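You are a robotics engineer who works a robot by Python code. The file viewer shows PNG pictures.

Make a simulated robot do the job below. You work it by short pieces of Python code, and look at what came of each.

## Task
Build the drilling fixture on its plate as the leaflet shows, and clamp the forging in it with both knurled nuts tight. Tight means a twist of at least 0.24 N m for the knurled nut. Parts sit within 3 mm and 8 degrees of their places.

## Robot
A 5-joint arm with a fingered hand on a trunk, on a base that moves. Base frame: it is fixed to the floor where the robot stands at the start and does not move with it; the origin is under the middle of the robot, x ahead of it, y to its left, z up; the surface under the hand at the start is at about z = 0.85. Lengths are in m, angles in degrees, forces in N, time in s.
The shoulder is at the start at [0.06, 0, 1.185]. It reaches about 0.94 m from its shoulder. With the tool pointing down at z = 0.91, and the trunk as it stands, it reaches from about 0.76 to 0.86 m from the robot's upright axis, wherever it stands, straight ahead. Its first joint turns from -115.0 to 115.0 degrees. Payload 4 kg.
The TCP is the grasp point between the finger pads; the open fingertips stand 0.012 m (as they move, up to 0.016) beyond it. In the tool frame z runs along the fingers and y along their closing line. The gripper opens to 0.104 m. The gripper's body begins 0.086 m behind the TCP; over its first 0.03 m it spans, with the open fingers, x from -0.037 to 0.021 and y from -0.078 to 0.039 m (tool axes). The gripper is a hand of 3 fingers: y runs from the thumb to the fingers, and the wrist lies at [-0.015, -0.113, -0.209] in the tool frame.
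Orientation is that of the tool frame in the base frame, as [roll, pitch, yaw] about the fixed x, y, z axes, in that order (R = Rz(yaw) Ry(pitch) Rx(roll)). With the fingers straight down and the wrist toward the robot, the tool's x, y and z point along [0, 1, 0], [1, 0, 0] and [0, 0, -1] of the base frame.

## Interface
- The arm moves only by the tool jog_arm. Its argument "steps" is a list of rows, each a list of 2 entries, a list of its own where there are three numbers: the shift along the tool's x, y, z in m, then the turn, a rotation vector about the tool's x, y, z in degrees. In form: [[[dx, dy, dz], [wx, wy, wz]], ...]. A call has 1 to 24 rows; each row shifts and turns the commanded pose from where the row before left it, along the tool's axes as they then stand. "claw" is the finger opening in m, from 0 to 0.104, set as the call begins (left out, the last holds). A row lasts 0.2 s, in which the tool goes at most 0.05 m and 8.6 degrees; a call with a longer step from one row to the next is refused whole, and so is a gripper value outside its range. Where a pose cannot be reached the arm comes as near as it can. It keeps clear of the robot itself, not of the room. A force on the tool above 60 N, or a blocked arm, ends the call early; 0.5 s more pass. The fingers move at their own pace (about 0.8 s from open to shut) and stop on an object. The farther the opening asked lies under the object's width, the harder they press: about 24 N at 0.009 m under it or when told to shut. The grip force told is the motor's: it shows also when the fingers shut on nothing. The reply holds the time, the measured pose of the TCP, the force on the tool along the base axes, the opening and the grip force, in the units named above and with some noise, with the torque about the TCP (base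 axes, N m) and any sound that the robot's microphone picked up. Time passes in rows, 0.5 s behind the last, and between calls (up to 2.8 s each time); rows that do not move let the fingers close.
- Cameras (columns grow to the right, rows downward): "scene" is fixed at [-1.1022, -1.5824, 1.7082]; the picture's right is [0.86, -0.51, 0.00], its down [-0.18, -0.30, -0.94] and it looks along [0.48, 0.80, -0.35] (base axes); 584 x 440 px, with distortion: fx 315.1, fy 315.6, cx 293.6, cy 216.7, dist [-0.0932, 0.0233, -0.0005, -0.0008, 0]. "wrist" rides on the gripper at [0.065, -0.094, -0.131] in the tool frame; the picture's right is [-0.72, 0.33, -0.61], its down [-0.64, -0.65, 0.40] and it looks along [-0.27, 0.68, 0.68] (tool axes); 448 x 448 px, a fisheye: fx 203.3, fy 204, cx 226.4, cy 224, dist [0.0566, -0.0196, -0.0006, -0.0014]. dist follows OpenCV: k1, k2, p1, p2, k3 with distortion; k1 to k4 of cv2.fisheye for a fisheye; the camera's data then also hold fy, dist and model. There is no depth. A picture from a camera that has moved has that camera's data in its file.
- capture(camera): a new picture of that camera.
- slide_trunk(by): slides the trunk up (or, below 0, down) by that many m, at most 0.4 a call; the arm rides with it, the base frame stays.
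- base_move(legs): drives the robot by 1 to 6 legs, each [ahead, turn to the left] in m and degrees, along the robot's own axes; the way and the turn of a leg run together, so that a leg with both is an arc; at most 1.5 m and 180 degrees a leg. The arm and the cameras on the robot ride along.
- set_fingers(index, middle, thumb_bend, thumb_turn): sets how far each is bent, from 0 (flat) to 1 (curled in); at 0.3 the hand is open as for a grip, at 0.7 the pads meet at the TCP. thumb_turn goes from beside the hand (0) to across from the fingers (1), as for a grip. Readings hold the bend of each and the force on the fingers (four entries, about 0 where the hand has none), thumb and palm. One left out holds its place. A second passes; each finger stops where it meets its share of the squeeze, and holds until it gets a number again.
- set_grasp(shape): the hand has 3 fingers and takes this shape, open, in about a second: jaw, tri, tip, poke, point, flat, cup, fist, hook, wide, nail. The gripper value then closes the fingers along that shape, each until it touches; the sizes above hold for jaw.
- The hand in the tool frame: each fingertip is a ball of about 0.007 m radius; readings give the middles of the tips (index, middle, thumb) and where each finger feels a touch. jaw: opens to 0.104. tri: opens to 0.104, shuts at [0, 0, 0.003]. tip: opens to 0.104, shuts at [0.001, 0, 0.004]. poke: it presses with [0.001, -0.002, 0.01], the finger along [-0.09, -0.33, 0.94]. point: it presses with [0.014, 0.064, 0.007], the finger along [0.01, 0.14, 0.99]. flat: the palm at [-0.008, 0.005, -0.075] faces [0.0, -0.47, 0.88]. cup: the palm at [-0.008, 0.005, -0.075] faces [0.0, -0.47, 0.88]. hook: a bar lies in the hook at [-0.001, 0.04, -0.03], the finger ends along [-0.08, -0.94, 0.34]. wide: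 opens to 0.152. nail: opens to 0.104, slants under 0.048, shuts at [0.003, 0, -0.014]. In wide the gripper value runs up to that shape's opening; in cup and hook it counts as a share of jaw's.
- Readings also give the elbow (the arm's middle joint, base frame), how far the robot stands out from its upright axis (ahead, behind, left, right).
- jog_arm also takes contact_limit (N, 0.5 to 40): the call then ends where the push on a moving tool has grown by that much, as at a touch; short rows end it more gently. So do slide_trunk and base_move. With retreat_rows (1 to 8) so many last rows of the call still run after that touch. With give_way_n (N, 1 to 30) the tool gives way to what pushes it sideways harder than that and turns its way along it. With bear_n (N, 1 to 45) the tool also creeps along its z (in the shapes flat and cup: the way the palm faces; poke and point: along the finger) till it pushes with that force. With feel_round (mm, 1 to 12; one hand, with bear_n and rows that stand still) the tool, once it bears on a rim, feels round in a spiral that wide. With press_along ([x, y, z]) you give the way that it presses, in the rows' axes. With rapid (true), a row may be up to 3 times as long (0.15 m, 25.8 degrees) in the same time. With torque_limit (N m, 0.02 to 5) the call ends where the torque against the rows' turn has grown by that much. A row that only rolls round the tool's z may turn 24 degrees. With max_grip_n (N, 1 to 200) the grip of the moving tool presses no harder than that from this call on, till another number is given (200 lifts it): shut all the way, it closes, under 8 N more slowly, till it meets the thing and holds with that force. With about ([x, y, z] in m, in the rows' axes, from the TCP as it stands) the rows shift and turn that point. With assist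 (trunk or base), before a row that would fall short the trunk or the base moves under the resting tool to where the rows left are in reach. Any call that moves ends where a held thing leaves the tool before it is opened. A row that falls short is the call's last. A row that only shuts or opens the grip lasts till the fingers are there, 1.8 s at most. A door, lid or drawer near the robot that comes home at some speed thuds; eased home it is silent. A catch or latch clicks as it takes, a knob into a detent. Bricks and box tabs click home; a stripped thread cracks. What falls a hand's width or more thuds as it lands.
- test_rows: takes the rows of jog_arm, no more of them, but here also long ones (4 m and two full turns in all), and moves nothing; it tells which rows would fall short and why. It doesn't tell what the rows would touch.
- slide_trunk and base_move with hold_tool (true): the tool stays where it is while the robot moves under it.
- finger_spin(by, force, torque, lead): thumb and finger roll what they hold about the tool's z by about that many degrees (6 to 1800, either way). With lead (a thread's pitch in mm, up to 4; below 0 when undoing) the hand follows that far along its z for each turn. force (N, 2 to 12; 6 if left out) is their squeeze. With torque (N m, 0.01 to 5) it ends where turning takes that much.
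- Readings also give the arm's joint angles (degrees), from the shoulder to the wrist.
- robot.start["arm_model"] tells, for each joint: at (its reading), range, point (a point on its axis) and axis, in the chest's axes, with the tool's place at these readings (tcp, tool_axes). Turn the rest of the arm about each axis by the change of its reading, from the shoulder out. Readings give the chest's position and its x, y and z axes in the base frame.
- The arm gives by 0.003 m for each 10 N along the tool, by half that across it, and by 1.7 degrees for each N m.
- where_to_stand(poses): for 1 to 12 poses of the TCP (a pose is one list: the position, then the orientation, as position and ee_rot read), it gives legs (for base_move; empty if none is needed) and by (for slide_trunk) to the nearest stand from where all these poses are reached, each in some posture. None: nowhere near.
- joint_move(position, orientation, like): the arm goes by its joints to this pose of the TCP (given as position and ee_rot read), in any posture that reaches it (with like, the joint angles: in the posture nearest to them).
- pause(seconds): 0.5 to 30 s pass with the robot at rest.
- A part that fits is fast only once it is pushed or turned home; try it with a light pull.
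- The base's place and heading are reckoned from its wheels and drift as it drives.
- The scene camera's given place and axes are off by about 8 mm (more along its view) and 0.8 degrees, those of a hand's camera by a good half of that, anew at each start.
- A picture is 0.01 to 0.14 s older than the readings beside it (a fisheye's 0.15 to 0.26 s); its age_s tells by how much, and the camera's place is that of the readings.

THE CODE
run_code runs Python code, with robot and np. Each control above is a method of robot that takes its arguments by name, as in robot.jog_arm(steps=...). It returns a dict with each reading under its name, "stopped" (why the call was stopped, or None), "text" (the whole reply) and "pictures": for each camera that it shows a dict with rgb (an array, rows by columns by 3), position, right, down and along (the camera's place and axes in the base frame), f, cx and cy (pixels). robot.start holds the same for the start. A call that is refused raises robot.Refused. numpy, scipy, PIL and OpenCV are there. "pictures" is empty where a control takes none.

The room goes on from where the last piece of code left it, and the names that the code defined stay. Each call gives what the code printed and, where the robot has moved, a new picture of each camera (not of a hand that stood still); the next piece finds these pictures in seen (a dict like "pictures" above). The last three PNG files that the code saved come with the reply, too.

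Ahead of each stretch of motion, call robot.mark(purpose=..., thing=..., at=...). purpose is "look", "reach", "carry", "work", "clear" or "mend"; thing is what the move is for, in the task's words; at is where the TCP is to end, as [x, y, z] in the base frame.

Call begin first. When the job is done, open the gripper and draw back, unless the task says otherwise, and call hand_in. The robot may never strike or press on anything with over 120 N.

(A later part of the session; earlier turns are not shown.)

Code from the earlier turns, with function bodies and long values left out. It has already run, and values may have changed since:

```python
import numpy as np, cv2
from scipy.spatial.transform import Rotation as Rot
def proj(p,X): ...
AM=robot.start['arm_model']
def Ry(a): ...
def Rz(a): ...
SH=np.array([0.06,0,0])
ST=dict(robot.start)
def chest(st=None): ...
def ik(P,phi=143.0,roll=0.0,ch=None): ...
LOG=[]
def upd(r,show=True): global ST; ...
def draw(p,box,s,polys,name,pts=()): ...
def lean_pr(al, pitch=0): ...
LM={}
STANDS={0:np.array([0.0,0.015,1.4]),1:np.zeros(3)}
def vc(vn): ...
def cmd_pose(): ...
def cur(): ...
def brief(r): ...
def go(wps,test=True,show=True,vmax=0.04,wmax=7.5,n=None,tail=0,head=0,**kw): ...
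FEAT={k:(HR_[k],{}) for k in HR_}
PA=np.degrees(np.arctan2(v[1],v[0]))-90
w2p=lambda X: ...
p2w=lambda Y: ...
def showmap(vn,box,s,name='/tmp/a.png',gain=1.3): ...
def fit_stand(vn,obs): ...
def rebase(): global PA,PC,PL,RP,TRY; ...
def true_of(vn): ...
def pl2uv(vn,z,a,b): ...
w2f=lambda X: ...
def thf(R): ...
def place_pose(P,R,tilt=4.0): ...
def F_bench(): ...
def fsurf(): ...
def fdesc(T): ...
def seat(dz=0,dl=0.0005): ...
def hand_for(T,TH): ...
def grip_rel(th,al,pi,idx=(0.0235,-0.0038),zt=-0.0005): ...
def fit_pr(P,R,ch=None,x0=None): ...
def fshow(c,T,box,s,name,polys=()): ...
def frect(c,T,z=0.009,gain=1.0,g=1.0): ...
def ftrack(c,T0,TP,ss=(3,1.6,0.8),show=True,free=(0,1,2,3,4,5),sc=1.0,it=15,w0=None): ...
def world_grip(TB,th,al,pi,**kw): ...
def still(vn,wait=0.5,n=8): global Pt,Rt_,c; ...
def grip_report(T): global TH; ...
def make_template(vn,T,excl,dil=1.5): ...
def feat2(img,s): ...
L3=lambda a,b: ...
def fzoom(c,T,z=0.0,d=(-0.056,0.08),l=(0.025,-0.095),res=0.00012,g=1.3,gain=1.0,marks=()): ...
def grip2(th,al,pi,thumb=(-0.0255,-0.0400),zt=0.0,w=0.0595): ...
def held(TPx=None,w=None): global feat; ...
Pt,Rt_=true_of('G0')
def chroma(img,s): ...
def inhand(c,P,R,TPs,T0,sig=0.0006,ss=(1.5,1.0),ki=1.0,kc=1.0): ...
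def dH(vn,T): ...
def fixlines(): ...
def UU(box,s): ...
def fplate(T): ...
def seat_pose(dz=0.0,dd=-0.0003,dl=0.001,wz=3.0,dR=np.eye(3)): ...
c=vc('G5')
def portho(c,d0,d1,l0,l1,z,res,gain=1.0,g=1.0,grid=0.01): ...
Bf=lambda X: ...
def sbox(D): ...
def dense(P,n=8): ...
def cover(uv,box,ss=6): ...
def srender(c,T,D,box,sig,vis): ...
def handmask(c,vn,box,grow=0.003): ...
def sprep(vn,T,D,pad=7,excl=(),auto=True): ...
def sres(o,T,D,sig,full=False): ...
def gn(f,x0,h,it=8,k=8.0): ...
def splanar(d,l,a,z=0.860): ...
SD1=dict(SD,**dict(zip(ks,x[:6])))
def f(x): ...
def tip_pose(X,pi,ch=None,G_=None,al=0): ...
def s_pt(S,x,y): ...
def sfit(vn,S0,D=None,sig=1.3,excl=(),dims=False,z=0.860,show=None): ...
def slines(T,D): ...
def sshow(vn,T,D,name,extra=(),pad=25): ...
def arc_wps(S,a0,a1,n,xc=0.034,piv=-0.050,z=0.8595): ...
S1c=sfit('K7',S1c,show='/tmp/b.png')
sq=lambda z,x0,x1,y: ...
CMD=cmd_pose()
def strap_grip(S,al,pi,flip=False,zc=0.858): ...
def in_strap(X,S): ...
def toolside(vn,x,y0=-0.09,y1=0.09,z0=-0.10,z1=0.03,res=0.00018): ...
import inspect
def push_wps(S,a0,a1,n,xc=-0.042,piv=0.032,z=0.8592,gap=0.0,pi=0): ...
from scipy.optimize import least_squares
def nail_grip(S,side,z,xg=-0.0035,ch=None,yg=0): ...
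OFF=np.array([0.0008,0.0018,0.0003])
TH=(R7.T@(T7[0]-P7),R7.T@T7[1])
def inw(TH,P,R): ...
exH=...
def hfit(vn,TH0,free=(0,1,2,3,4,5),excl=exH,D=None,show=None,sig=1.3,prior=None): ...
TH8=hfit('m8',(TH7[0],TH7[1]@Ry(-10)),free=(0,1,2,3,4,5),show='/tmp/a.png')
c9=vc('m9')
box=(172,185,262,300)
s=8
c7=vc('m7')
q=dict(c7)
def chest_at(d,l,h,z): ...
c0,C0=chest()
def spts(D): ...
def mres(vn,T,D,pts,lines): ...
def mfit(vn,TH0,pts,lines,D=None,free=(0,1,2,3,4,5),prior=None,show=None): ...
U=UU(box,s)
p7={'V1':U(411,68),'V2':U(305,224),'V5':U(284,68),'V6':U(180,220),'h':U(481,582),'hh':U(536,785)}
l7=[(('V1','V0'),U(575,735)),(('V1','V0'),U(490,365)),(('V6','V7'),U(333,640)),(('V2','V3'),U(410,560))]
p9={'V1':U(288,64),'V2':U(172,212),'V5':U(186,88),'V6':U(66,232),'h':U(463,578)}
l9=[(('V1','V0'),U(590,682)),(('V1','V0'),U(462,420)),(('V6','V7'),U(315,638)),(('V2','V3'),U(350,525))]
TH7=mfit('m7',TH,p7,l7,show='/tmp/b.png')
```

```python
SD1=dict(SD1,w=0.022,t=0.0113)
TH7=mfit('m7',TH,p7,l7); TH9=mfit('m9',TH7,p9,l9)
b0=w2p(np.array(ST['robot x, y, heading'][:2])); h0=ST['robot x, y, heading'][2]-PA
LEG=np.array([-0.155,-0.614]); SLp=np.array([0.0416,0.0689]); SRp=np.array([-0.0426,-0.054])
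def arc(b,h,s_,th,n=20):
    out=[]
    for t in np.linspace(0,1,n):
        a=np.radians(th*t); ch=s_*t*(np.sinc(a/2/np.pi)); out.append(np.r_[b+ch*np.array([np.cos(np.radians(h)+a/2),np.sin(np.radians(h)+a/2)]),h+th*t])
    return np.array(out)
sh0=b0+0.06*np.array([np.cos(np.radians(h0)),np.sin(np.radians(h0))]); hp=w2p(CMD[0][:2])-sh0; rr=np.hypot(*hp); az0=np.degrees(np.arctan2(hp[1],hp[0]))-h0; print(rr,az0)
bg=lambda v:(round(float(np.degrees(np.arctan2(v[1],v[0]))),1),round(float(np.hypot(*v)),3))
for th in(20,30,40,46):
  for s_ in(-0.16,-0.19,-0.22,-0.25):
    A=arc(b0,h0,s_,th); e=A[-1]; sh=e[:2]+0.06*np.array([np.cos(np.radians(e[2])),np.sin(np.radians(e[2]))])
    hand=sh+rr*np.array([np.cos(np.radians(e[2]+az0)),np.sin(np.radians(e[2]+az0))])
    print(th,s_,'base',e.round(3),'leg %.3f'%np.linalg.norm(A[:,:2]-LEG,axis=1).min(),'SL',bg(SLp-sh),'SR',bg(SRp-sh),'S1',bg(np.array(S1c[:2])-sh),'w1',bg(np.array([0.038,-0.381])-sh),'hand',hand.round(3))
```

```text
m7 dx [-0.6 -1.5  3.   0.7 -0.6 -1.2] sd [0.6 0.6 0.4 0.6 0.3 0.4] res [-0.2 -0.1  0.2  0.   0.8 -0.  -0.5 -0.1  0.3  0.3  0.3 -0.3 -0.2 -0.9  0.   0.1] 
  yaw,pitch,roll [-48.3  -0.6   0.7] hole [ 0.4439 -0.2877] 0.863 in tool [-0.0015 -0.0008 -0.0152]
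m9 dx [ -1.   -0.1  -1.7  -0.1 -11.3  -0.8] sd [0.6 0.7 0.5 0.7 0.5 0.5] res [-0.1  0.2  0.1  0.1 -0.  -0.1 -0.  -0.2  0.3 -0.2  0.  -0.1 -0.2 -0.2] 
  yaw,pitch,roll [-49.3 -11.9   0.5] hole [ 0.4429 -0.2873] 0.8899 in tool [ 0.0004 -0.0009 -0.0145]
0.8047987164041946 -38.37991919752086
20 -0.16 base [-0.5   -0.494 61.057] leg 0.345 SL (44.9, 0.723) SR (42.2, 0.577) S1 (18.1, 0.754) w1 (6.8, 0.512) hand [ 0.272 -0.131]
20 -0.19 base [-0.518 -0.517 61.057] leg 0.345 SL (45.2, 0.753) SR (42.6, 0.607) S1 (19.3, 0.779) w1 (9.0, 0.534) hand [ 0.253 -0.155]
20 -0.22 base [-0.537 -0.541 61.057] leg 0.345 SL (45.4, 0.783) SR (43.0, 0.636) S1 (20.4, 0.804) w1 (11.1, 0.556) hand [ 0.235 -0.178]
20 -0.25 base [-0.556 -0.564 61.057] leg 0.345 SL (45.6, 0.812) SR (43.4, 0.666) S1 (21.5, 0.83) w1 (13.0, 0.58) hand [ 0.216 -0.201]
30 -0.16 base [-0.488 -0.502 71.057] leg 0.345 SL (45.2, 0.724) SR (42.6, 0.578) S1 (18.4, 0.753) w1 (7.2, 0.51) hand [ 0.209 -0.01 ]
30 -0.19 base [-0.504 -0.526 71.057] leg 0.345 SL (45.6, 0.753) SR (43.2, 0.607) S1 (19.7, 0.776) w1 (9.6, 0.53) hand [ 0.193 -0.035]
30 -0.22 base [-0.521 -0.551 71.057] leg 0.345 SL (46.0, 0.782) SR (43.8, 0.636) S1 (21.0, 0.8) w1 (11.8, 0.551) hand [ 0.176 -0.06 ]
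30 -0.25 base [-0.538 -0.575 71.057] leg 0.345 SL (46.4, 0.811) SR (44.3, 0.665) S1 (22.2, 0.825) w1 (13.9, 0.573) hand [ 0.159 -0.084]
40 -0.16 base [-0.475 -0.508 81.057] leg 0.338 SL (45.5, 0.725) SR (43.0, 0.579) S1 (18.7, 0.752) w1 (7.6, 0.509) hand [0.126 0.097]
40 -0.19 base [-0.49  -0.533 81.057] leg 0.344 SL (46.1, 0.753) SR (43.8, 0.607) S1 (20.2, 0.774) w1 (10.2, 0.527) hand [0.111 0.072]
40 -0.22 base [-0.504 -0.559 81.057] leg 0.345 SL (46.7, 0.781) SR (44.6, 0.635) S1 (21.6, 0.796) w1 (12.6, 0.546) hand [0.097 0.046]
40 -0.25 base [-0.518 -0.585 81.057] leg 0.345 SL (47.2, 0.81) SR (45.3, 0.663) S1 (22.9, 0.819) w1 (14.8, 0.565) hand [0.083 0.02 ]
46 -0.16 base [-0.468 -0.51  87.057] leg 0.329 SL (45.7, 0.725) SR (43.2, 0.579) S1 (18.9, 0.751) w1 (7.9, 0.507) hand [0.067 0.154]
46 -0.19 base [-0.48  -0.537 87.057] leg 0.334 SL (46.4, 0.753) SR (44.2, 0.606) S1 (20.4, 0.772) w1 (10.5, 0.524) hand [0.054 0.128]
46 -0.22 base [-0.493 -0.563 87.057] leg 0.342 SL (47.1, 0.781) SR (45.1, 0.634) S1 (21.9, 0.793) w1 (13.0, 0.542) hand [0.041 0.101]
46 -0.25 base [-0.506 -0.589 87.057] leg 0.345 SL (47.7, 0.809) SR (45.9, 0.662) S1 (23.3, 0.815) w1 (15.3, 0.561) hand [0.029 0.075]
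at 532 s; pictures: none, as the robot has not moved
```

```python
TH_,S_=48,-0.215
A=arc(b0,h0,S_,TH_); e=A[-1]; sh=e[:2]+0.06*np.array([np.cos(np.radians(e[2])),np.sin(np.radians(e[2]))])
print(e,np.linalg.norm(A[:,:2]-LEG,axis=1).min(),bg(SLp-sh),bg(SRp-sh),bg(np.array(S1c[:2])-sh))
b_,r_=bg(SLp-sh); a_=np.radians(b_-2.0-TH_); X=np.r_[p2w(sh0+r_*np.array([np.cos(a_),np.sin(a_)])),0.988]; print(X,CMD[0])
pr=cur()[2:]
mid=CMD[0]+OFF+[0,0,0.03]
r=go([np.r_[mid,pr],np.r_[X,pr]],vmax=0.02,max_grip_n=10.5,tail=2)
print(ST['fingertips'],ST['finger forces'],ST.get('touch'))
p=still('m10',0)
sshow('m10',inw(TH9,Pt,Rt_),SD1,'/tmp/a.png',pad=30)
```

```text
[-0.4876 -0.5596 89.0569] 0.3369653384214413 (47.1, 0.776) (45.1, 0.629) (21.8, 0.789)
[ 0.6231 -0.7383  0.988 ] [ 0.6699 -0.6708  0.8782]
clock: 534.7 | position: [0.6241, -0.7415, 0.988] | ft_force: [-0.5, 0.4, -2.2] | mean force: [-0.2, 0.48, -1.77] | torque: [-0.04, 0.0, 0.0] | grip_width: 0.0145 | finger_force: 10.3 | bend: [0.73, 1.0, 0.5, 1.0] | finger forces: [11.8, 0.0, 0.0, 0.1, 11.7, 0.1] | fingertips: [[0.0024, 0.0144, -0.0129], [-0.0091, -0.0018, -0.0585], [0.0026, -0.0181, -0.0137]] | touch: [[-0.0004, 0.0096, -0.01], -, [0.0003, -0.013, -0.0112]] | rot [179.7, 37.5, 112.9] | cmd [ 0.6223 -0.7401  0.9877]
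[[0.0024, 0.0144, -0.0129], [-0.0091, -0.0018, -0.0585], [0.0026, -0.0181, -0.0137]] [11.8, 0.0, 0.0, 0.1, 11.7, 0.1] [[-0.0004, 0.0096, -0.01], None, [0.0003, -0.013, -0.0112]]
m10 [ 0.6239 -0.7414  0.9873] cmd [ 0.6223 -0.7401  0.9877] F [-0.2, 0.48, -1.77] tq [-0.04, 0.0, 0.0]
at 535 s; pictures: scene, wrist, a.png
```

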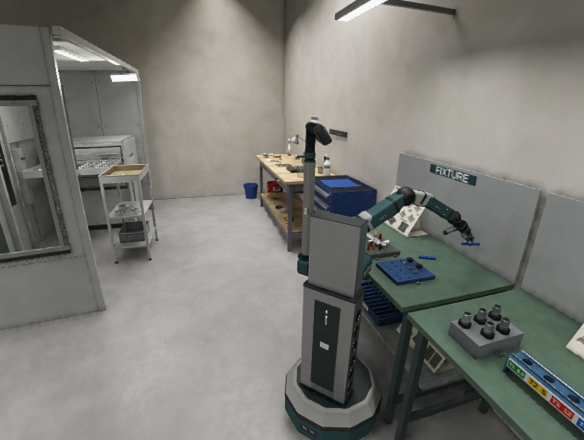

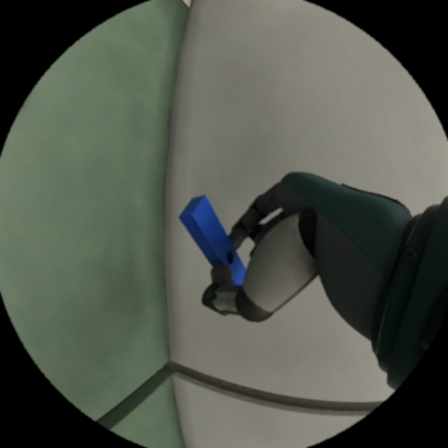

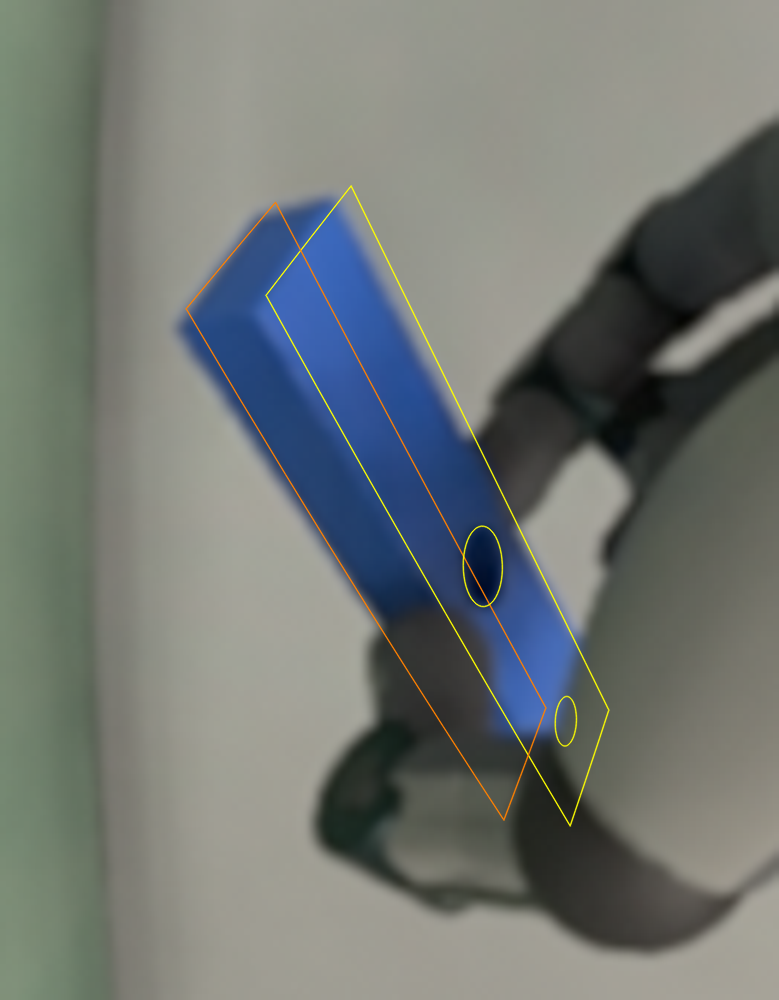

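```python
r=upd(robot.base_move(legs=[[S_,TH_]]),False); brief(r)
CMD=cmd_pose(); STAND=7; STANDS[7]=np.zeros(3)
p=still('n0',0.5)
print(ST['robot x, y, heading'],w2p(np.array(ST['robot x, y, heading'][:2])),w2p(Pt[:2]))
print(FEAT.keys())
```

```text
clock: 537.6 | position: [0.3705, -0.23, 0.9885] | ft_force: [0.6, 0.0, -1.6] | torque: [0.02, -0.03, -0.03] | grip_width: 0.0144 | finger_force: 10.5 | bend: [0.73, 1.0, 0.5, 1.0] | finger forces: [11.4, 0.0, 0.1, 0.0, 11.3, 0.0] | fingertips: [[0.0024, 0.0144, -0.0129], [-0.0091, -0.0018, -0.0585], [0.0026, -0.0181, -0.0137]] | touch: [[0.0003, 0.0093, -0.011], -, [0.0006, -0.0132, -0.011]] | rot [179.5, 37.6, 162.0] | cmd [ 0.6223 -0.7401  0.9877]
n0 [ 0.3723 -0.2298  0.9879] cmd [ 0.3705 -0.2304  0.9874] F [-0.28, 0.15, -1.99] tq [-0.01, 0.0, -0.03]
[-0.2984, -0.703, 76.2] [-0.4814 -0.5614] [0.0532 0.0615]
dict_keys(['w0', 'w1', 'tr1', 'tr2', 'RA', 'RB', 'RC', 'tq0', 'tq1', 'tq2', 'tq3', 'tr0', 'tq4', 'tq5'])
at 538 s; pictures: scene, wrist
```

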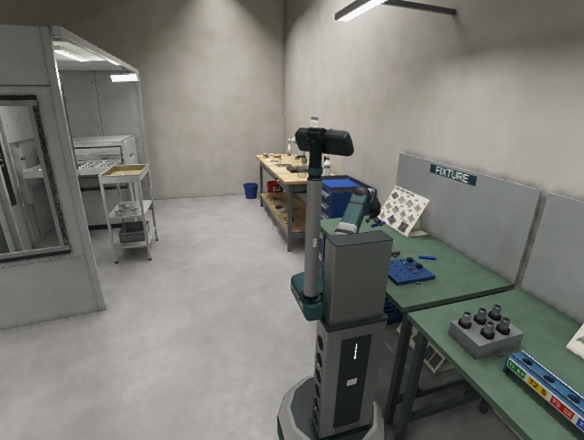

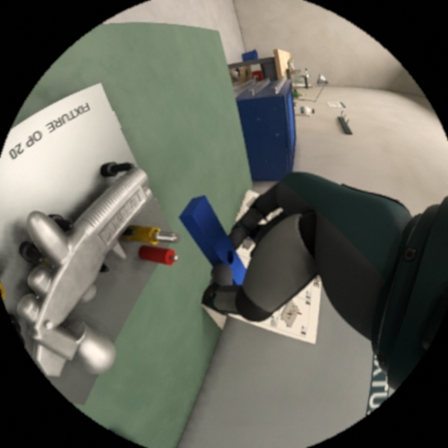

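```python
showmap('n0',(0,70,220,420),3,'/tmp/a.png',gain=1.1)
q=dict(c); q['rgb']=np.clip((c['rgbf']/255)**.8*270,0,255).astype(np.uint8)
draw(q,(110,205,190,285),12,[],'/tmp/b.png')
draw(q,(0,70,220,420),3,[],'/tmp/c.png')
print({k:(np.round(w2p(v[:2])*1e3,1).tolist(),round(v[2],4)) for k,v in LM.items()})
```

```text
{'A': ([-3.9, 65.8], np.float64(0.8768)), 'B': ([-4.5, -17.5], np.float64(0.8768)), 'C': ([15.8, -56.6], np.float64(0.8768)), 'HL': ([75.4, 69.4], np.float64(0.8768)), 'HR': ([-76.5, -54.3], np.float64(0.8768)), 'P1': ([-28.0, 84.8], np.float64(0.8768)), 'P2': ([17.7, 51.0], np.float64(0.8768)), 'P3': ([17.6, 10.8], np.float64(0.8768)), 'P4': ([-27.7, 12.9], np.float64(0.8768)), 'P5': ([-28.9, -17.2], np.float64(0.8768)), 'P6': ([-8.2, -72.0], np.float64(0.8768)), 'SLt': ([41.6, 68.9], np.float64(0.9455)), 'SRt': ([-42.6, -54.0], np.float64(0.9455)), 'cBL': ([-108.1, 124.9], np.float64(0.8768)), 'cBR': ([-106.7, -126.8], np.float64(0.8768)), 'cTL': ([108.1, 126.8], np.float64(0.8768)), 'cTR': ([106.7, -124.9], np.float64(0.8768)), 'h0': ([-19.9, -368.4], np.float64(0.9206)), 'h1': ([-19.9, -409.8], np.float64(0.9206)), 'n0': ([89.3, -251.2], np.float64(0.8911)), 'n1': ([93.9, -331.1], np.float64(0.8911)), 'r0': ([-20.9, -235.6], np.float64(0.8907)), 'r1': ([-20.7, -279.7], np.float64(0.8907)), 'r2': ([-20.9, -323.9], np.float64(0.8907)), 's0': ([37.9, -235.0], np.float64(0.9105)), 's1': ([37.9, -275.3], np.float64(0.9105)), 'tBL': ([-111.5, -211.6], np.float64(0.8715)), 'tBR': ([-110.1, -432.3], np.float64(0.8715)), 'tTL': ([129.6, -210.0], np.float64(0.8715)), 'tTR': ([131.0, -430.8], np.float64(0.8715)), 'w0': ([38.0, -330.5], np.float64(0.8833)), 'w1': ([38.5, -381.0], np.float64(0.8833)), 'q0': ([-76.6, -236.2], np.float64(0.9125)), 'q1': ([-76.6, -270.1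], np.float64(0.9125)), 'q2': ([-76.4, -303.9], np.float64(0.9125)), 'q3': ([-76.1, -337.9], np.float64(0.9125)), 'q4': ([-76.0, -372.2], np.float64(0.9125)), 'q5': ([-75.8, -406.1], np.float64(0.9125)), 'tr1': ([-20.7, -279.6], np.float64(0.8715)), 'tr2': ([-20.7, -323.7], np.float64(0.8715)), 'RB': ([-4.5, -17.3], np.float64(0.8962)), 'RC': ([16.0, -57.1], np.float64(0.8962)), 'tr0': ([-20.9, -235.5], np.float64(0.8715)), 'RA': ([-4.1, 65.9], np.float64(0.8962)), 'tq0': ([-76.2, -235.9], np.float64(0.8715)), 'tq1': ([-76.2, -270.0], np.float64(0.8715)), 'tq2': ([-76.2, -304.0], np.float64(0.8715)), 'tq3': ([-76.1, -338.1], np.float64(0.8715)), 'tq4': ([-76.0, -372.2], np.float64(0.8715)), 'tq5': ([-75.8, -406.1], np.float64(0.8715)), 'th0': ([-19.9, -368.4], np.float64(0.8715)), 'slL': ([41.6, 68.9], np.float64(0.8768)), 'slR': ([-42.6, -54.0], np.float64(0.8768)), 'HLt': ([75.4, 69.4], np.float64(0.9178)), 'HLp': ([75.4, 69.4], np.float64(0.9268)), 'HRt': ([-76.5, -54.3], np.float64(0.9178)), 'HRp': ([-76.5, -54.3], np.float64(0.9268)), 'P1t': ([-28.0, 84.8], np.float64(0.9193)), 'P6t': ([-8.2, -72.0], np.float64(0.9193))}
at 538 s; pictures: a.png, b.png, c.png
```

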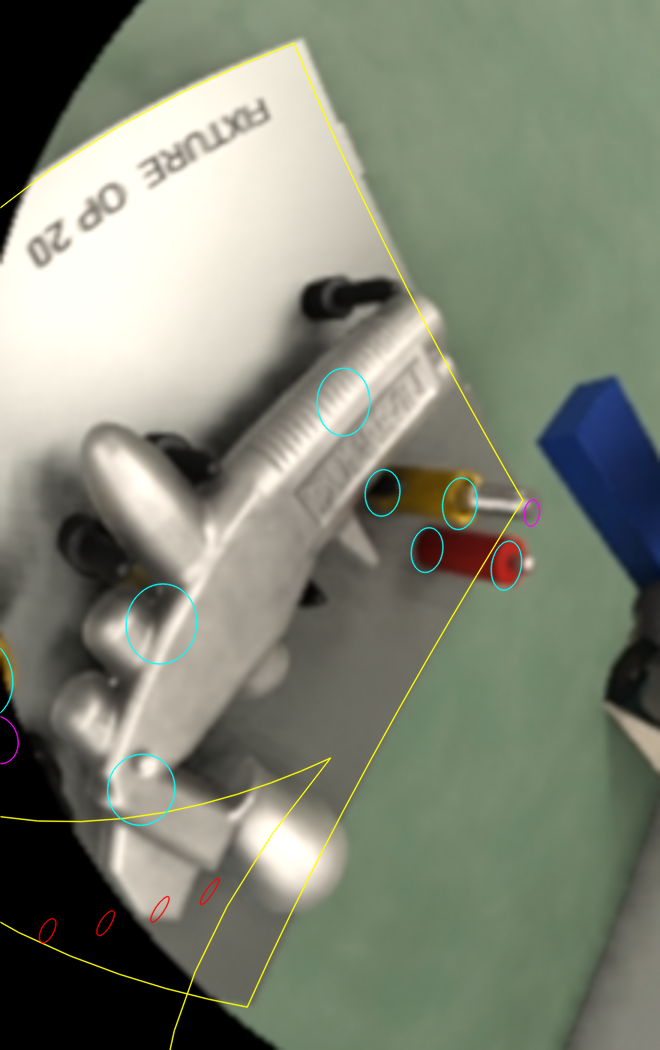

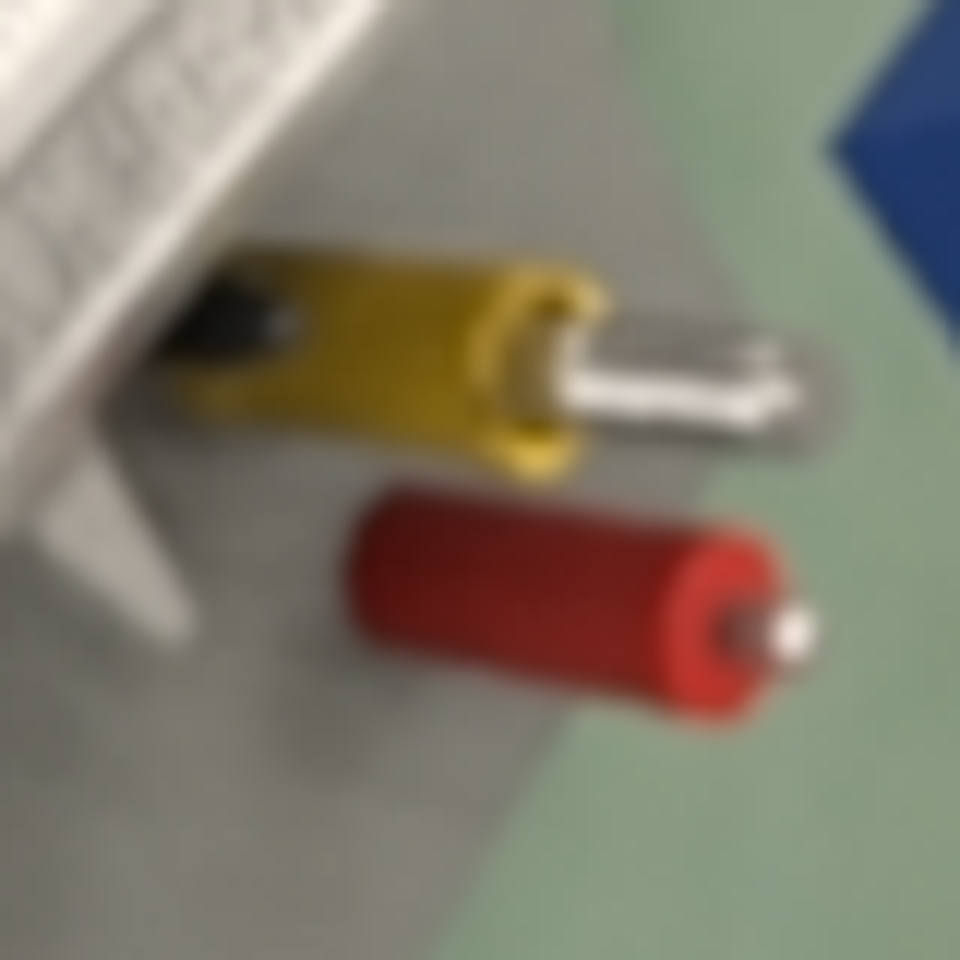

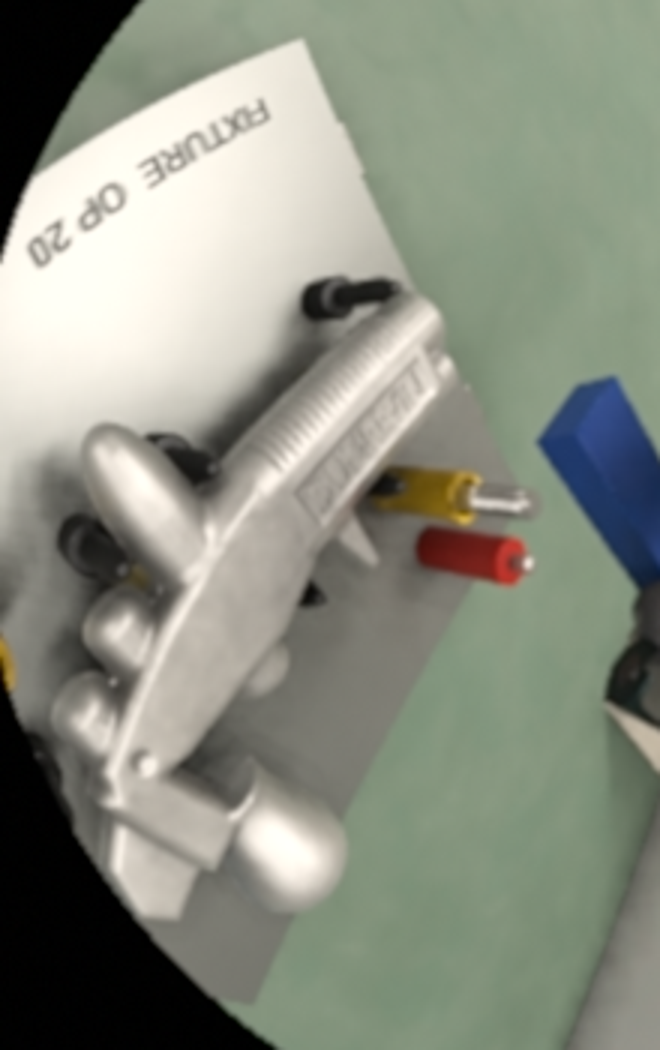

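```python
Ub=UU((110,205,190,285),12); Uc=UU((0,70,220,420),3)
LM['slLt']=LM['slL']+[0,0,0.0393]; LM['slRt']=LM['slR']+[0,0,0.0393]
obs={'cBL':Uc(304,39),'cTR':Uc(251,1003),'HLt':Ub(720,628),'HLp':Ub(795,635),'SLt':Ub(808,385),'P1t':Uc(398,289),'slLt':Ub(540,368),'HL':Ub(402,566)}
S1w=p2w(S1c[:2]); LM['S1']=np.r_[S1w,0.861]; S1a=S1c[2]
fit_stand('n0',[(LM[k],v) for k,v in obs.items()])
rebase(); c=vc('n0'); Pt,Rt_=true_of('n0'); print(PA,w2p(Pt[:2]),Pt[2],Pt-CMD[0],w2p(LM['S1'][:2]))
q=dict(c); q['rgb']=np.clip((c['rgbf']/255)**.8*270,0,255).astype(np.uint8)
draw(q,(110,205,190,285),12,fixlines(),'/tmp/b.png')
box=(172,185,262,300); s=8
q['rgb']=np.clip((c['rgbf']/255)**.6*330,0,255).astype(np.uint8)
draw(q,box,s,[],'/tmp/a.png')
c0,C0=chest(); sh=w2p((c0+C0@SH)[:2]); print(sh,bg(SLp-sh),bg(SRp-sh),bg(np.array(S1c[:2])-sh))
```

```text
stand [-0.0001 -0.002  -0.0617  0.001  -0.0003 -0.0003] res [2.   0.53 0.58 0.35 2.25 0.36 0.48 0.39]
-14.095196991738 [0.0534 0.0591] 0.9876647296833312 [0.0018 0.0006 0.0003] [ 0.2458 -0.2071]
[-0.4839 -0.4994] (47.2, 0.774) (45.3, 0.627) (21.8, 0.786)
at 538 s; pictures: b.png, a.png
```

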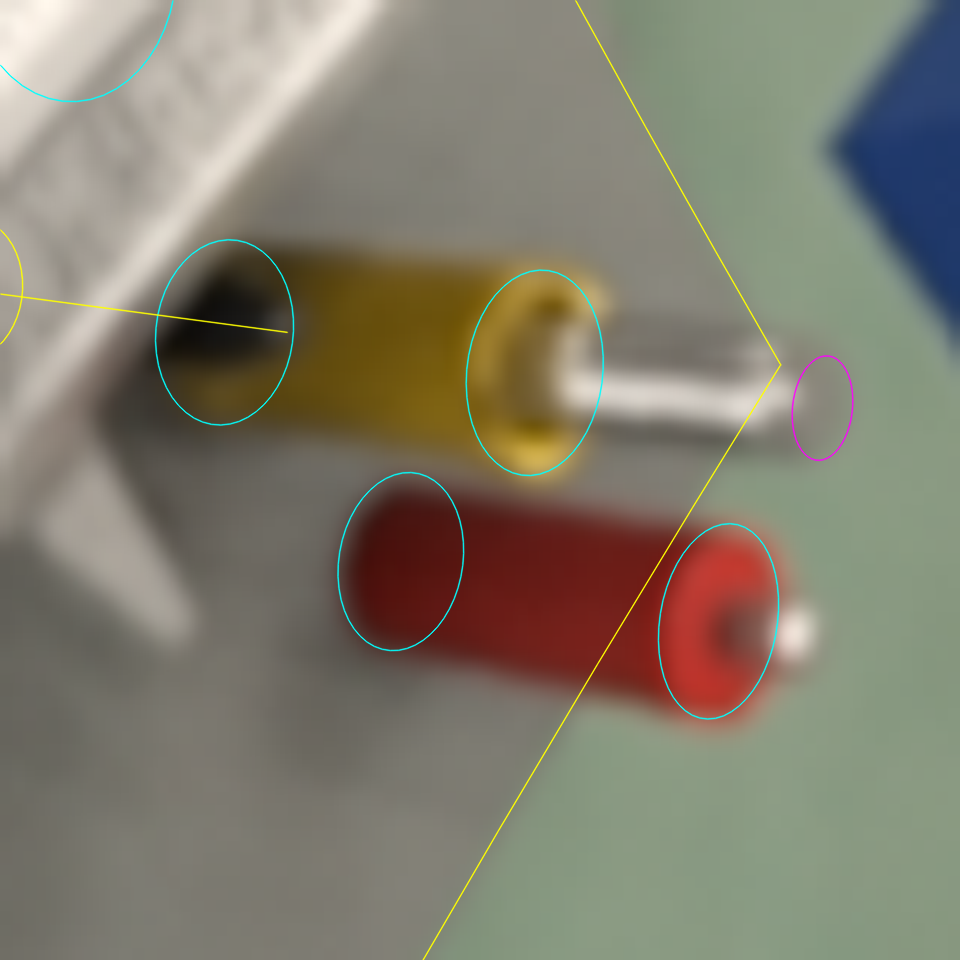

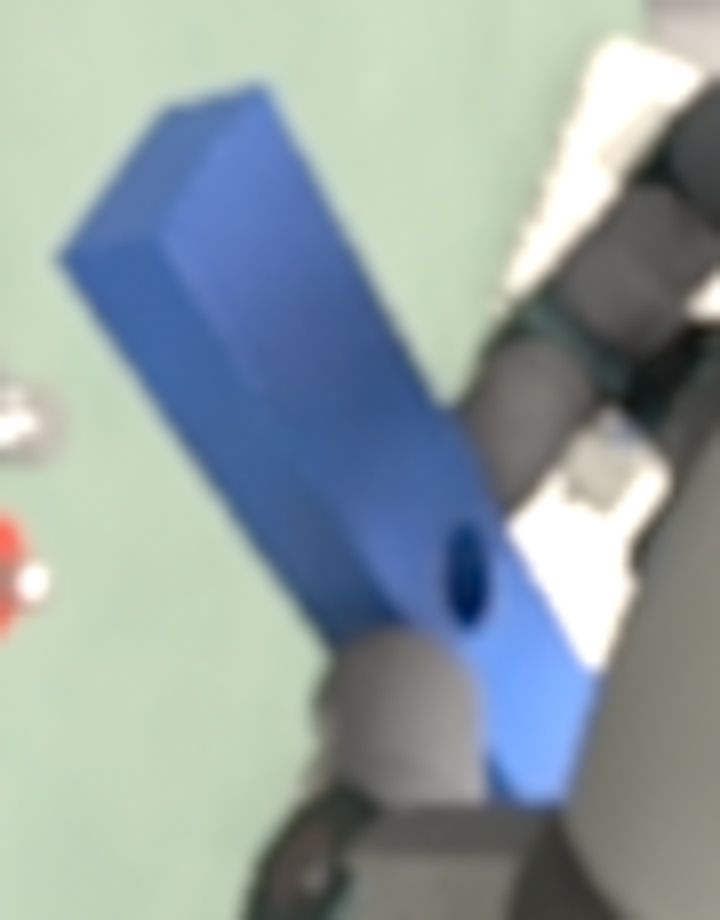

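```python
U=UU(box,s)
pn={'V1':U(268,82),'V2':U(156,236),'V5':U(168,108),'V6':U(55,260),'h':U(467,577)}
ln=[(('V1','V0'),U(590,672)),(('V1','V0'),U(445,412)),(('V6','V7'),U(330,650)),(('V2','V3'),U(375,585)),(('V2','V3'),U(500,780))]
THn=mfit('n0',TH9,pn,ln,show='/tmp/a.png')
THn2=mfit('n0',TH9,pn,ln,prior=lambda T:[(T[0][1]+0.0017)/0.0003*.4])
print(Rot.from_matrix(THn2[1]).as_euler('YXZ',degrees=True),Rot.from_matrix(TH9[1]).as_euler('YXZ',degrees=True),Rot.from_matrix(TH7[1]).as_euler('YXZ',degrees=True))
def hinge(TH,a,piv=np.array([0.0005,0,-0.0108])):
    R=Ry(a); return piv+R@(TH[0]-piv),R@TH[1]
def ypr(T): return Rot.from_matrix(Rz(-PA)@T[1]).as_euler('ZYX',degrees=True)
def on_stud(TH,X,al,pi,zs=0.0):
    G_=TH[0]+TH[1]@[0,0,zs]; return tip_pose(X,pi,G_=G_,al=al)
for al in(-24,-28,-32,-36,-40,-44,-48):
  for pi in(0,3):
    P,R,pr,q_,ok=on_stud(THn2,LM['SLt'],al,pi,-0.0113); a=least_squares(lambda a:ypr(inw(hinge(THn2,a[0]),P,R))[1],[0.]).x[0]
    cam=P+R@[0.065,-0.094,-0.131]
    print(al,pi,'as held',ypr(inw(THn2,P,R)).round(1),'levelled',ypr(inw(hinge(THn2,a),P,R)).round(1),round(a,1),q_.round(0),ok,'cam',w2p(cam[:2]).round(3),(cam[2]-0.0275).round(3))
```

```text
n0 dx [ 1.6  1.5 -1.4 -0.3 -1.5  1.6] sd [0.5 0.7 0.6 0.7 0.5 0.5] res [-0.1  0.3  0.2  0.1  0.1  0.  -0.1 -0.4 -0.5  0.   0.3  0.3 -0.9  0.2  0.4] 
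  yaw,pitch,roll [ -4.3 -13.3  -0.2] hole [0.0463 0.0601] 0.9979 in tool [-0.0005  0.0005 -0.0125]
n0 dx [ 0.5 -0.4  0.2 -1.  -1.3  1.7] sd [0.3 0.3 0.3 0.7 0.5 0.5] res [-0.  -0.1  0.3  0.1 -0.1 -0.2 -0.4 -0.2 -0.   0.7  0.3  0.5 -1.3  0.2  0.3  0.5] 
  yaw,pitch,roll [ -4.2 -13.   -0.9] hole [0.0446 0.0583] 0.9992 in tool [-0.0001 -0.0013 -0.0145]
[-155.3167   -1.3164   -0.4788] [-154.0732   -0.257    -2.2138] [-142.8212    0.2489   -1.4027]
-24 0 as held [-14.6   0.7  -1.3] levelled [-14.6   0.   -1.3] -0.7 [ 43.  58.   0.  57.   0.  22. -36.] True cam [-0.084  0.005] 1.009
-24 3 as held [-12.8   0.7  -4.3] levelled [-12.8  -0.   -4.3] -0.7 [ 43.  59.   0.  53.   0.  27. -39.] True cam [-0.081  0.006] 1.014
-28 0 as held [-10.7  -3.3  -1.3] levelled [-10.7  -0.   -1.3] 3.3 [ 43.  57.   0.  60.   0.  18. -41.] True cam [-0.086 -0.002] 1.002
-28 3 as held [-8.8 -3.3 -4.3] levelled [-8.9  0.  -4.3] 3.3 [ 42.  58.   0.  57.   0.  23. -44.] True cam [-0.083 -0.001] 1.006
-32 0 as held [-7.3 -7.3 -1.3] levelled [-7.3  0.  -1.3] 7.3 [ 42.  55.   0.  63.   0.  14. -46.] True cam [-0.087 -0.009] 0.994
-32 3 as held [-5.1 -7.3 -4.3] levelled [-5.5  0.  -4.3] 7.3 [ 42.  57.   0.  60.   0.  18. -49.] True cam [-0.084 -0.009] 0.998
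-36 0 as held [ -4.3 -11.3  -1.2] levelled [-4.3 -0.  -1.3] 11.3 [ 42.  54.   0.  66.   0.   9. -50.] True cam [-0.088 -0.015] 0.985
-36 3 as held [ -1.9 -11.3  -4.3] levelled [-2.5  0.  -4.3] 11.3 [ 42.  55.   0.  64.   0.  13. -53.] True cam [-0.085 -0.015] 0.99
-40 0 as held [ -1.6 -15.3  -1.2] levelled [-1.6 -0.  -1.3] 15.3 [ 42.  54.   0.  69.   0.   5. -54.] True cam [-0.088 -0.021] 0.976
-40 3 as held [  0.9 -15.3  -4.3] levelled [ 0.1 -0.  -4.3] 15.3 [ 42.  54.   0.  67.   0.   8. -57.] True cam [-0.085 -0.022] 0.981
-44 0 as held [  0.8 -19.3  -1.2] levelled [ 0.8  0.  -1.3] 19.3 [ 42.  53.   0.  72.   0.  -0. -58.] True cam [-0.088 -0.026] 0.967
-44 3 as held [  3.4 -19.3  -4.3] levelled [ 2.4 -0.  -4.3] 19.3 [ 42.  53.   0.  70.   0.   3. -61.] True cam [-0.085 -0.027] 0.972
-48 0 as held [  2.8 -23.3  -1.1] levelled [ 2.9 -0.  -1.3] 23.3 [ 42.  53.   0.  75.   0.  -5. -62.] True cam [-0.087 -0.031] 0.958
-48 3 as held [  5.7 -23.3  -4.4] levelled [ 4.4  0.  -4.3] 23.3 [ 42.  53.   0.  73.   0.  -2. -64.] True cam [-0.085 -0.032] 0.963
at 538 s; pictures: a.png
```

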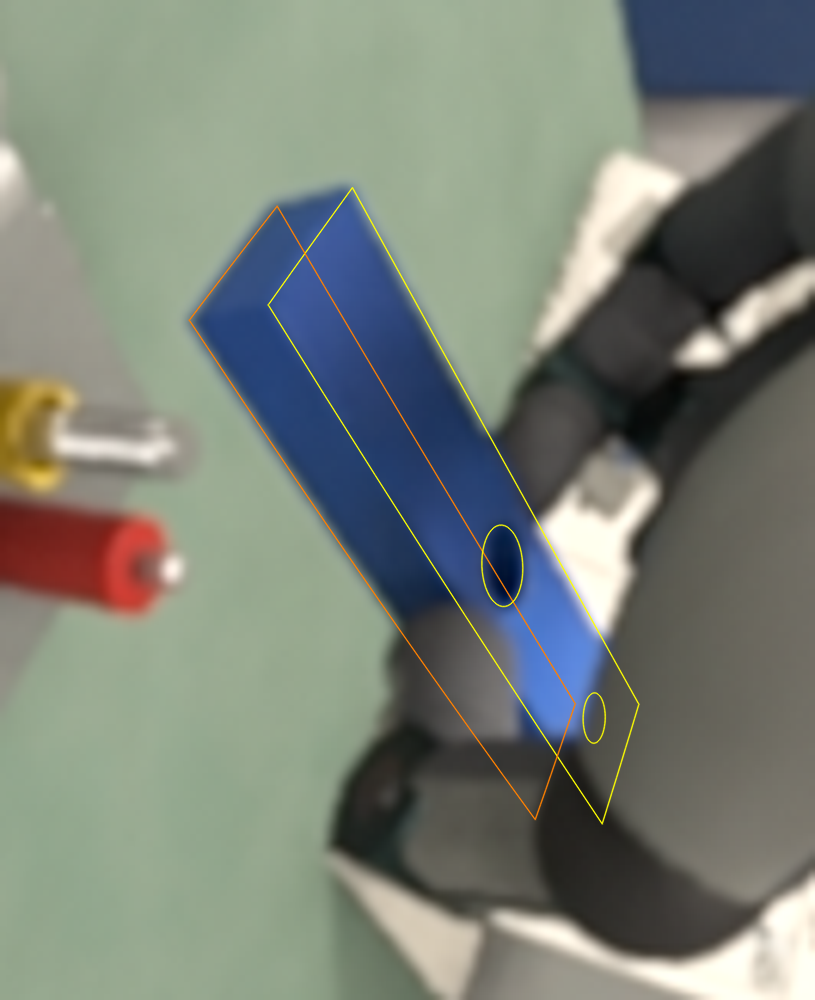

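```python
THc=THn2
OFF=np.array([0.0012,0.0003,0.0002])
P,R,pr,q_,ok=on_stud(THc,LM['SLt']+[0,0,0.006],-32,0,-0.0113)
robot.mark(purpose='carry',thing='strap',at=[float(x) for x in P-[0,0,0.034]])
r=go([np.r_[P+[0,0,0.012],pr],np.r_[P,pr]],vmax=0.007,wmax=2.5,contact_limit=4,tail=3)
p=still('n1',0)
print(ST['fingertips'],ST.get('touch'))
def vshow(vn,box,s,name,pl=(),g=.7,k=290):
    c=vc(vn); q=dict(c); q['rgb']=np.clip((c['rgbf']/255)**g*k,0,255).astype(np.uint8); draw(q,box,s,list(pl),name)
box=(160,190,260,300); s=9
vshow('n1',box,s,'/tmp/a.png',fixlines()+slines(inw(THc,Pt,Rt_),SD1)); vshow('n1',box,s,'/tmp/b.png')
```

```text
clock: 540.4 | position: [0.3679, -0.219, 0.9501] | ft_force: [-0.5, 0.1, -1.7] | mean force: [-0.21, 0.1, -1.96] | torque: [-0.03, -0.02, 0.01] | grip_width: 0.0144 | finger_force: 10.7 | bend: [0.73, 1.0, 0.5, 1.0] | finger forces: [11.4, 0.0, 0.0, 0.1, 11.1, 0.1] | fingertips: [[0.0024, 0.0144, -0.0129], [-0.0091, -0.0018, -0.0585], [0.0026, -0.0181, -0.0137]] | touch: [[-0.0002, 0.009, -0.0097], -, [0.0002, -0.0132, -0.0115]] | rot [179.8, 32.3, 159.2] | cmd [ 0.3683 -0.2184  0.9502]
n1 [ 0.3696 -0.2192  0.95  ] cmd [ 0.3683 -0.2184  0.9502] F [-0.21, 0.1, -1.96] tq [-0.03, -0.02, 0.01]
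[[0.0024, 0.0144, -0.0129], [-0.0091, -0.0018, -0.0585], [0.0026, -0.0181, -0.0137]] [[-0.0002, 0.009, -0.0097], None, [0.0002, -0.0132, -0.0115]]
at 540 s; pictures: scene, wrist, a.png, b.png
```

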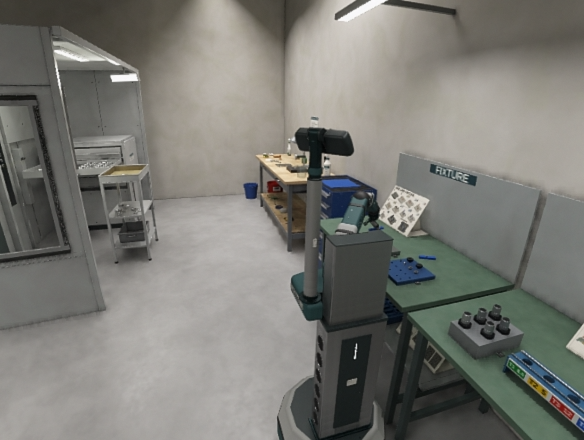

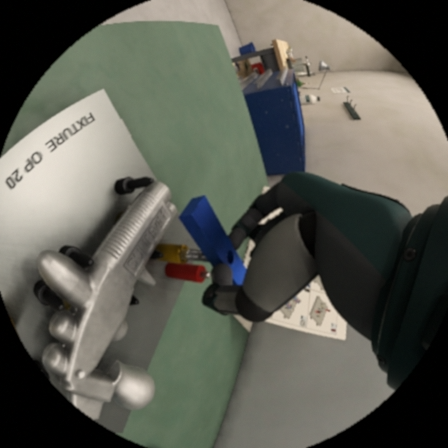

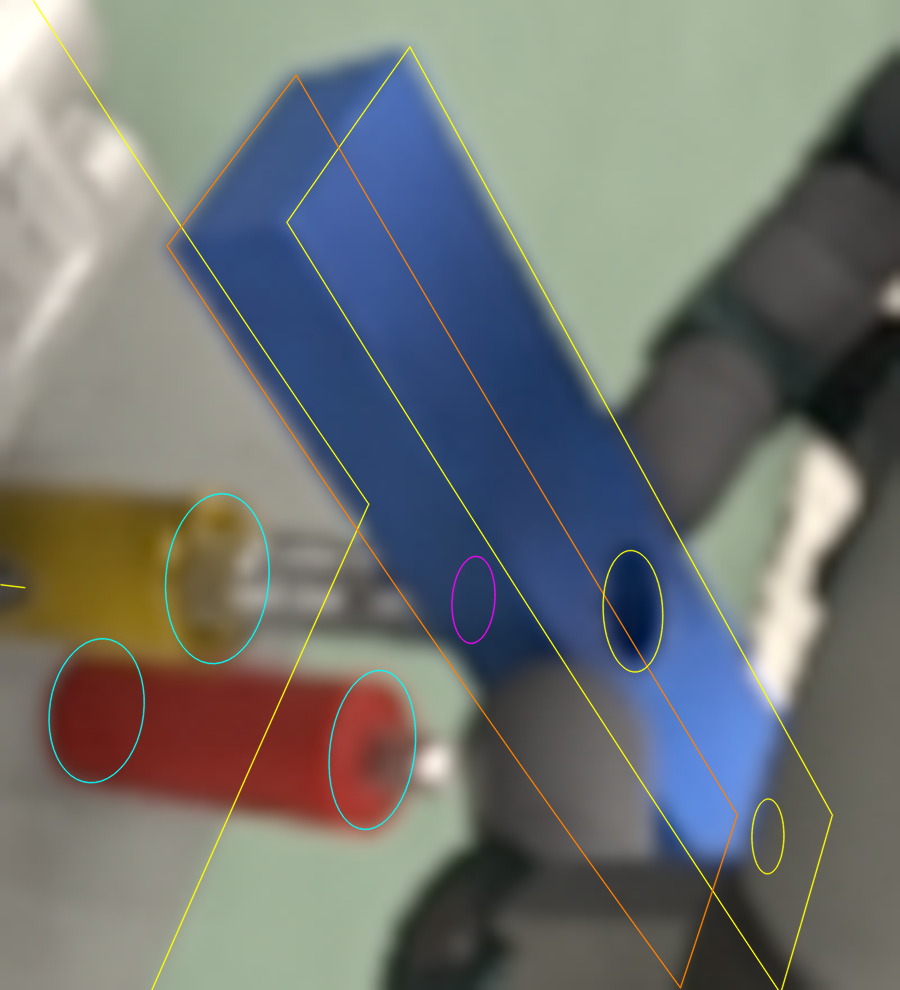

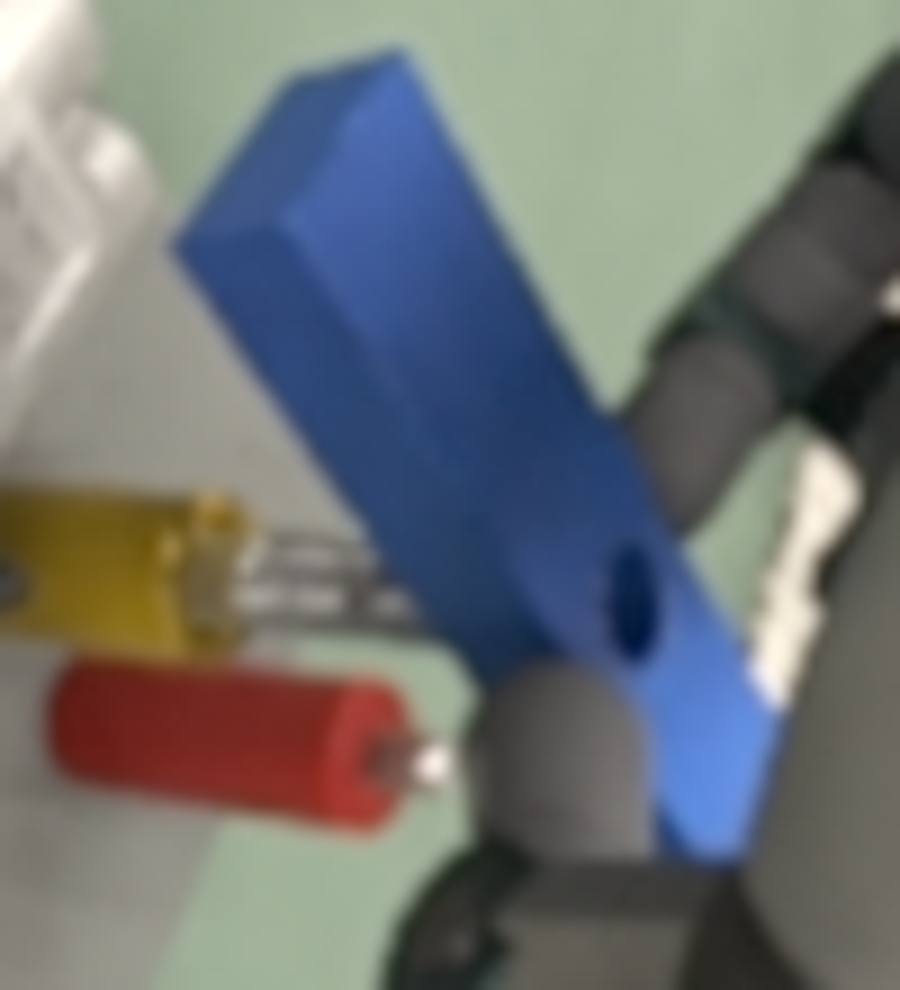

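```python
U=UU(box,s)
vshow('n1',(180,235,245,285),15,'/tmp/a.png',g=.6,k=330)
im=c['rgbf']
np.set_printoptions(linewidth=200)
for x in(190,193,196,199,202): print(x,im[245:264,x].mean(1).round(0).astype(int))
print('rows',np.arange(245,264))
print((im[247:268,226:235,2]).round(0).astype(int))
```

```text
190 [102 102  98  89  75  74  77  72  69  77  92  97  81  65  65  77  87  89  80]
193 [103 103 101  92  77  76  89  82  68  68  83  92  82  65  61  75  93 101  97]
196 [ 93 101 103  98  83  74  86  84  65  60  79  99  87  63  53  69  95 107 106]
199 [ 39  48  65  83  86  73  72  69  55  46  43  40  41  43  46  63  90 105 108]
202 [ 40  40  38  37  37  39  44  42  36  34  47  66  68  54  44  55  81 101 109]
rows [245 246 247 248 249 250 251 252 253 254 255 256 257 258 259 260 261 262 263]
[[ 68  68  69  69  70  68  63  53  42]
 [ 70  69  69  69  70  71  69  61  48]
 [ 71  69  67  66  67  71  72  68  58]
 [ 71  67  62  56  56  64  72  74  71]
 [ 70  63  55  47  46  55  68  77  79]
 [ 69  60  48  40  40  48  62  76  82]
 [ 70  58  44  38  37  43  57  74  84]
 [ 72  59  43  37  36  40  53  74  89]
 [ 70  57  42  36  35  37  50  74  95]
 [ 68  53  39  33  33  35  47  75 100]
 [ 66  50  37  31  31  32  45  76 103]
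 [ 69  54  37  30  29  32  45  78 107]
 [ 73  58  39  29  28  31  48  83 114]
 [ 74  59  40  29  28  32  54  91 121]
 [ 74  63  48  34  30  40  67 100 127]
 [ 74  71  60  47  42  56  85 115 133]
 [ 72  75  74  69  69  82 107 129 139]
 [ 66  75  84  90  96 109 127 140 145]
 [ 60  70  85 100 112 127 140 147 149]
 [ 56  64  78  96 114 131 143 150 152]
 [ 53  60  69  86 108 127 140 149 152]]
at 540 s; pictures: a.png
```

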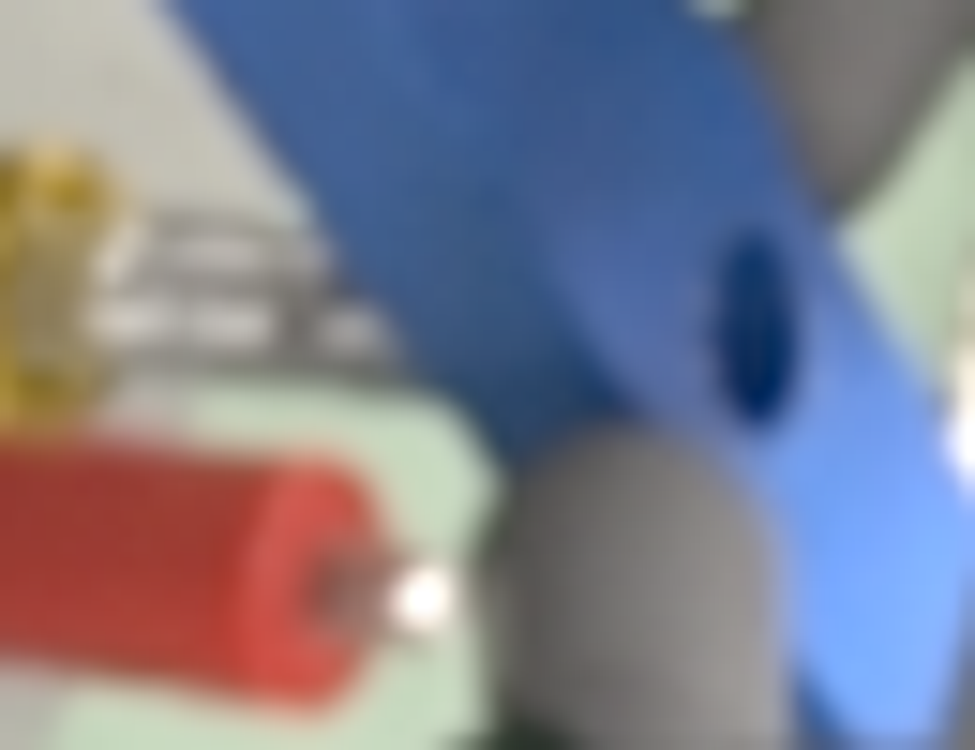

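```python
vshow('n1',(0,70,220,440),2.7,'/tmp/a.png',g=.8,k=260)
c0_=vc('n0'); im0=c0_['rgbf']
for x in(162,165,168,171): print(x,im0[227:246,x].mean(1).round(0).astype(int))
print('rows',np.arange(227,246))
pn1={'V1':U(402,46),'V2':U(286,218),'V5':U(296,74),'V6':U(170,244),'h':np.array([229.8,256.25])}
ln1=[(('V1','V0'),U(778,712)),(('V1','V0'),U(604,410)),(('V6','V7'),U(470,662)),(('V6','V7'),U(355,520)),(('V2','V3'),U(545,628)),(('V2','V3'),U(690,850))]
TH1=mfit('n1',THc,pn1,ln1,prior=lambda T:[(T[0][1]+0.0017)/0.0003*.4],show='/tmp/b.png')
tt=np.array([L['touch'] for L in LOG[-8:] if L.get('touch') and L['touch'][0] and L['touch'][2]],dtype=object)
print(np.mean([t[0] for t in tt],0),np.mean([t[2] for t in tt],0),len(tt))
```

```text
162 [103 102 103  98  89  88  90  87 100 143 184 177 128  79  71  84  91  93  94]
165 [105 106 106 102  93  89  87  84  92 132 176 175 129  79  69  84  94  96  95]
168 [104 104 104 103  97  89  86  87  87 116 159 175 147  95  67  78  91  97 100]
171 [110 108 106 104 100  92  97 106 101 115 157 189 182 127  80  81  97 109 112]
rows [227 228 229 230 231 232 233 234 235 236 237 238 239 240 241 242 243 244 245]
n1 dx [-0.3  0.2  0.3 -1.  -0.3  0.1] sd [0.3 0.3 0.3 0.7 0.5 0.5] res [ 0.5 -0.4  0.2 -0.  -0.4 -0.1 -0.4 -0.   0.4  0.7  0.1  0.6 -1.6 -0.2  0.3  0.3  0.7] 
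  yaw,pitch,roll [-7.  -7.8 -2.3] hole [0.0402 0.0685] 0.9625 in tool [ 0.0001 -0.0011 -0.0148]
[ 0.0003  0.0092 -0.0103] [ 0.0005 -0.0131 -0.0109] 6
at 540 s; pictures: a.png, b.png
```

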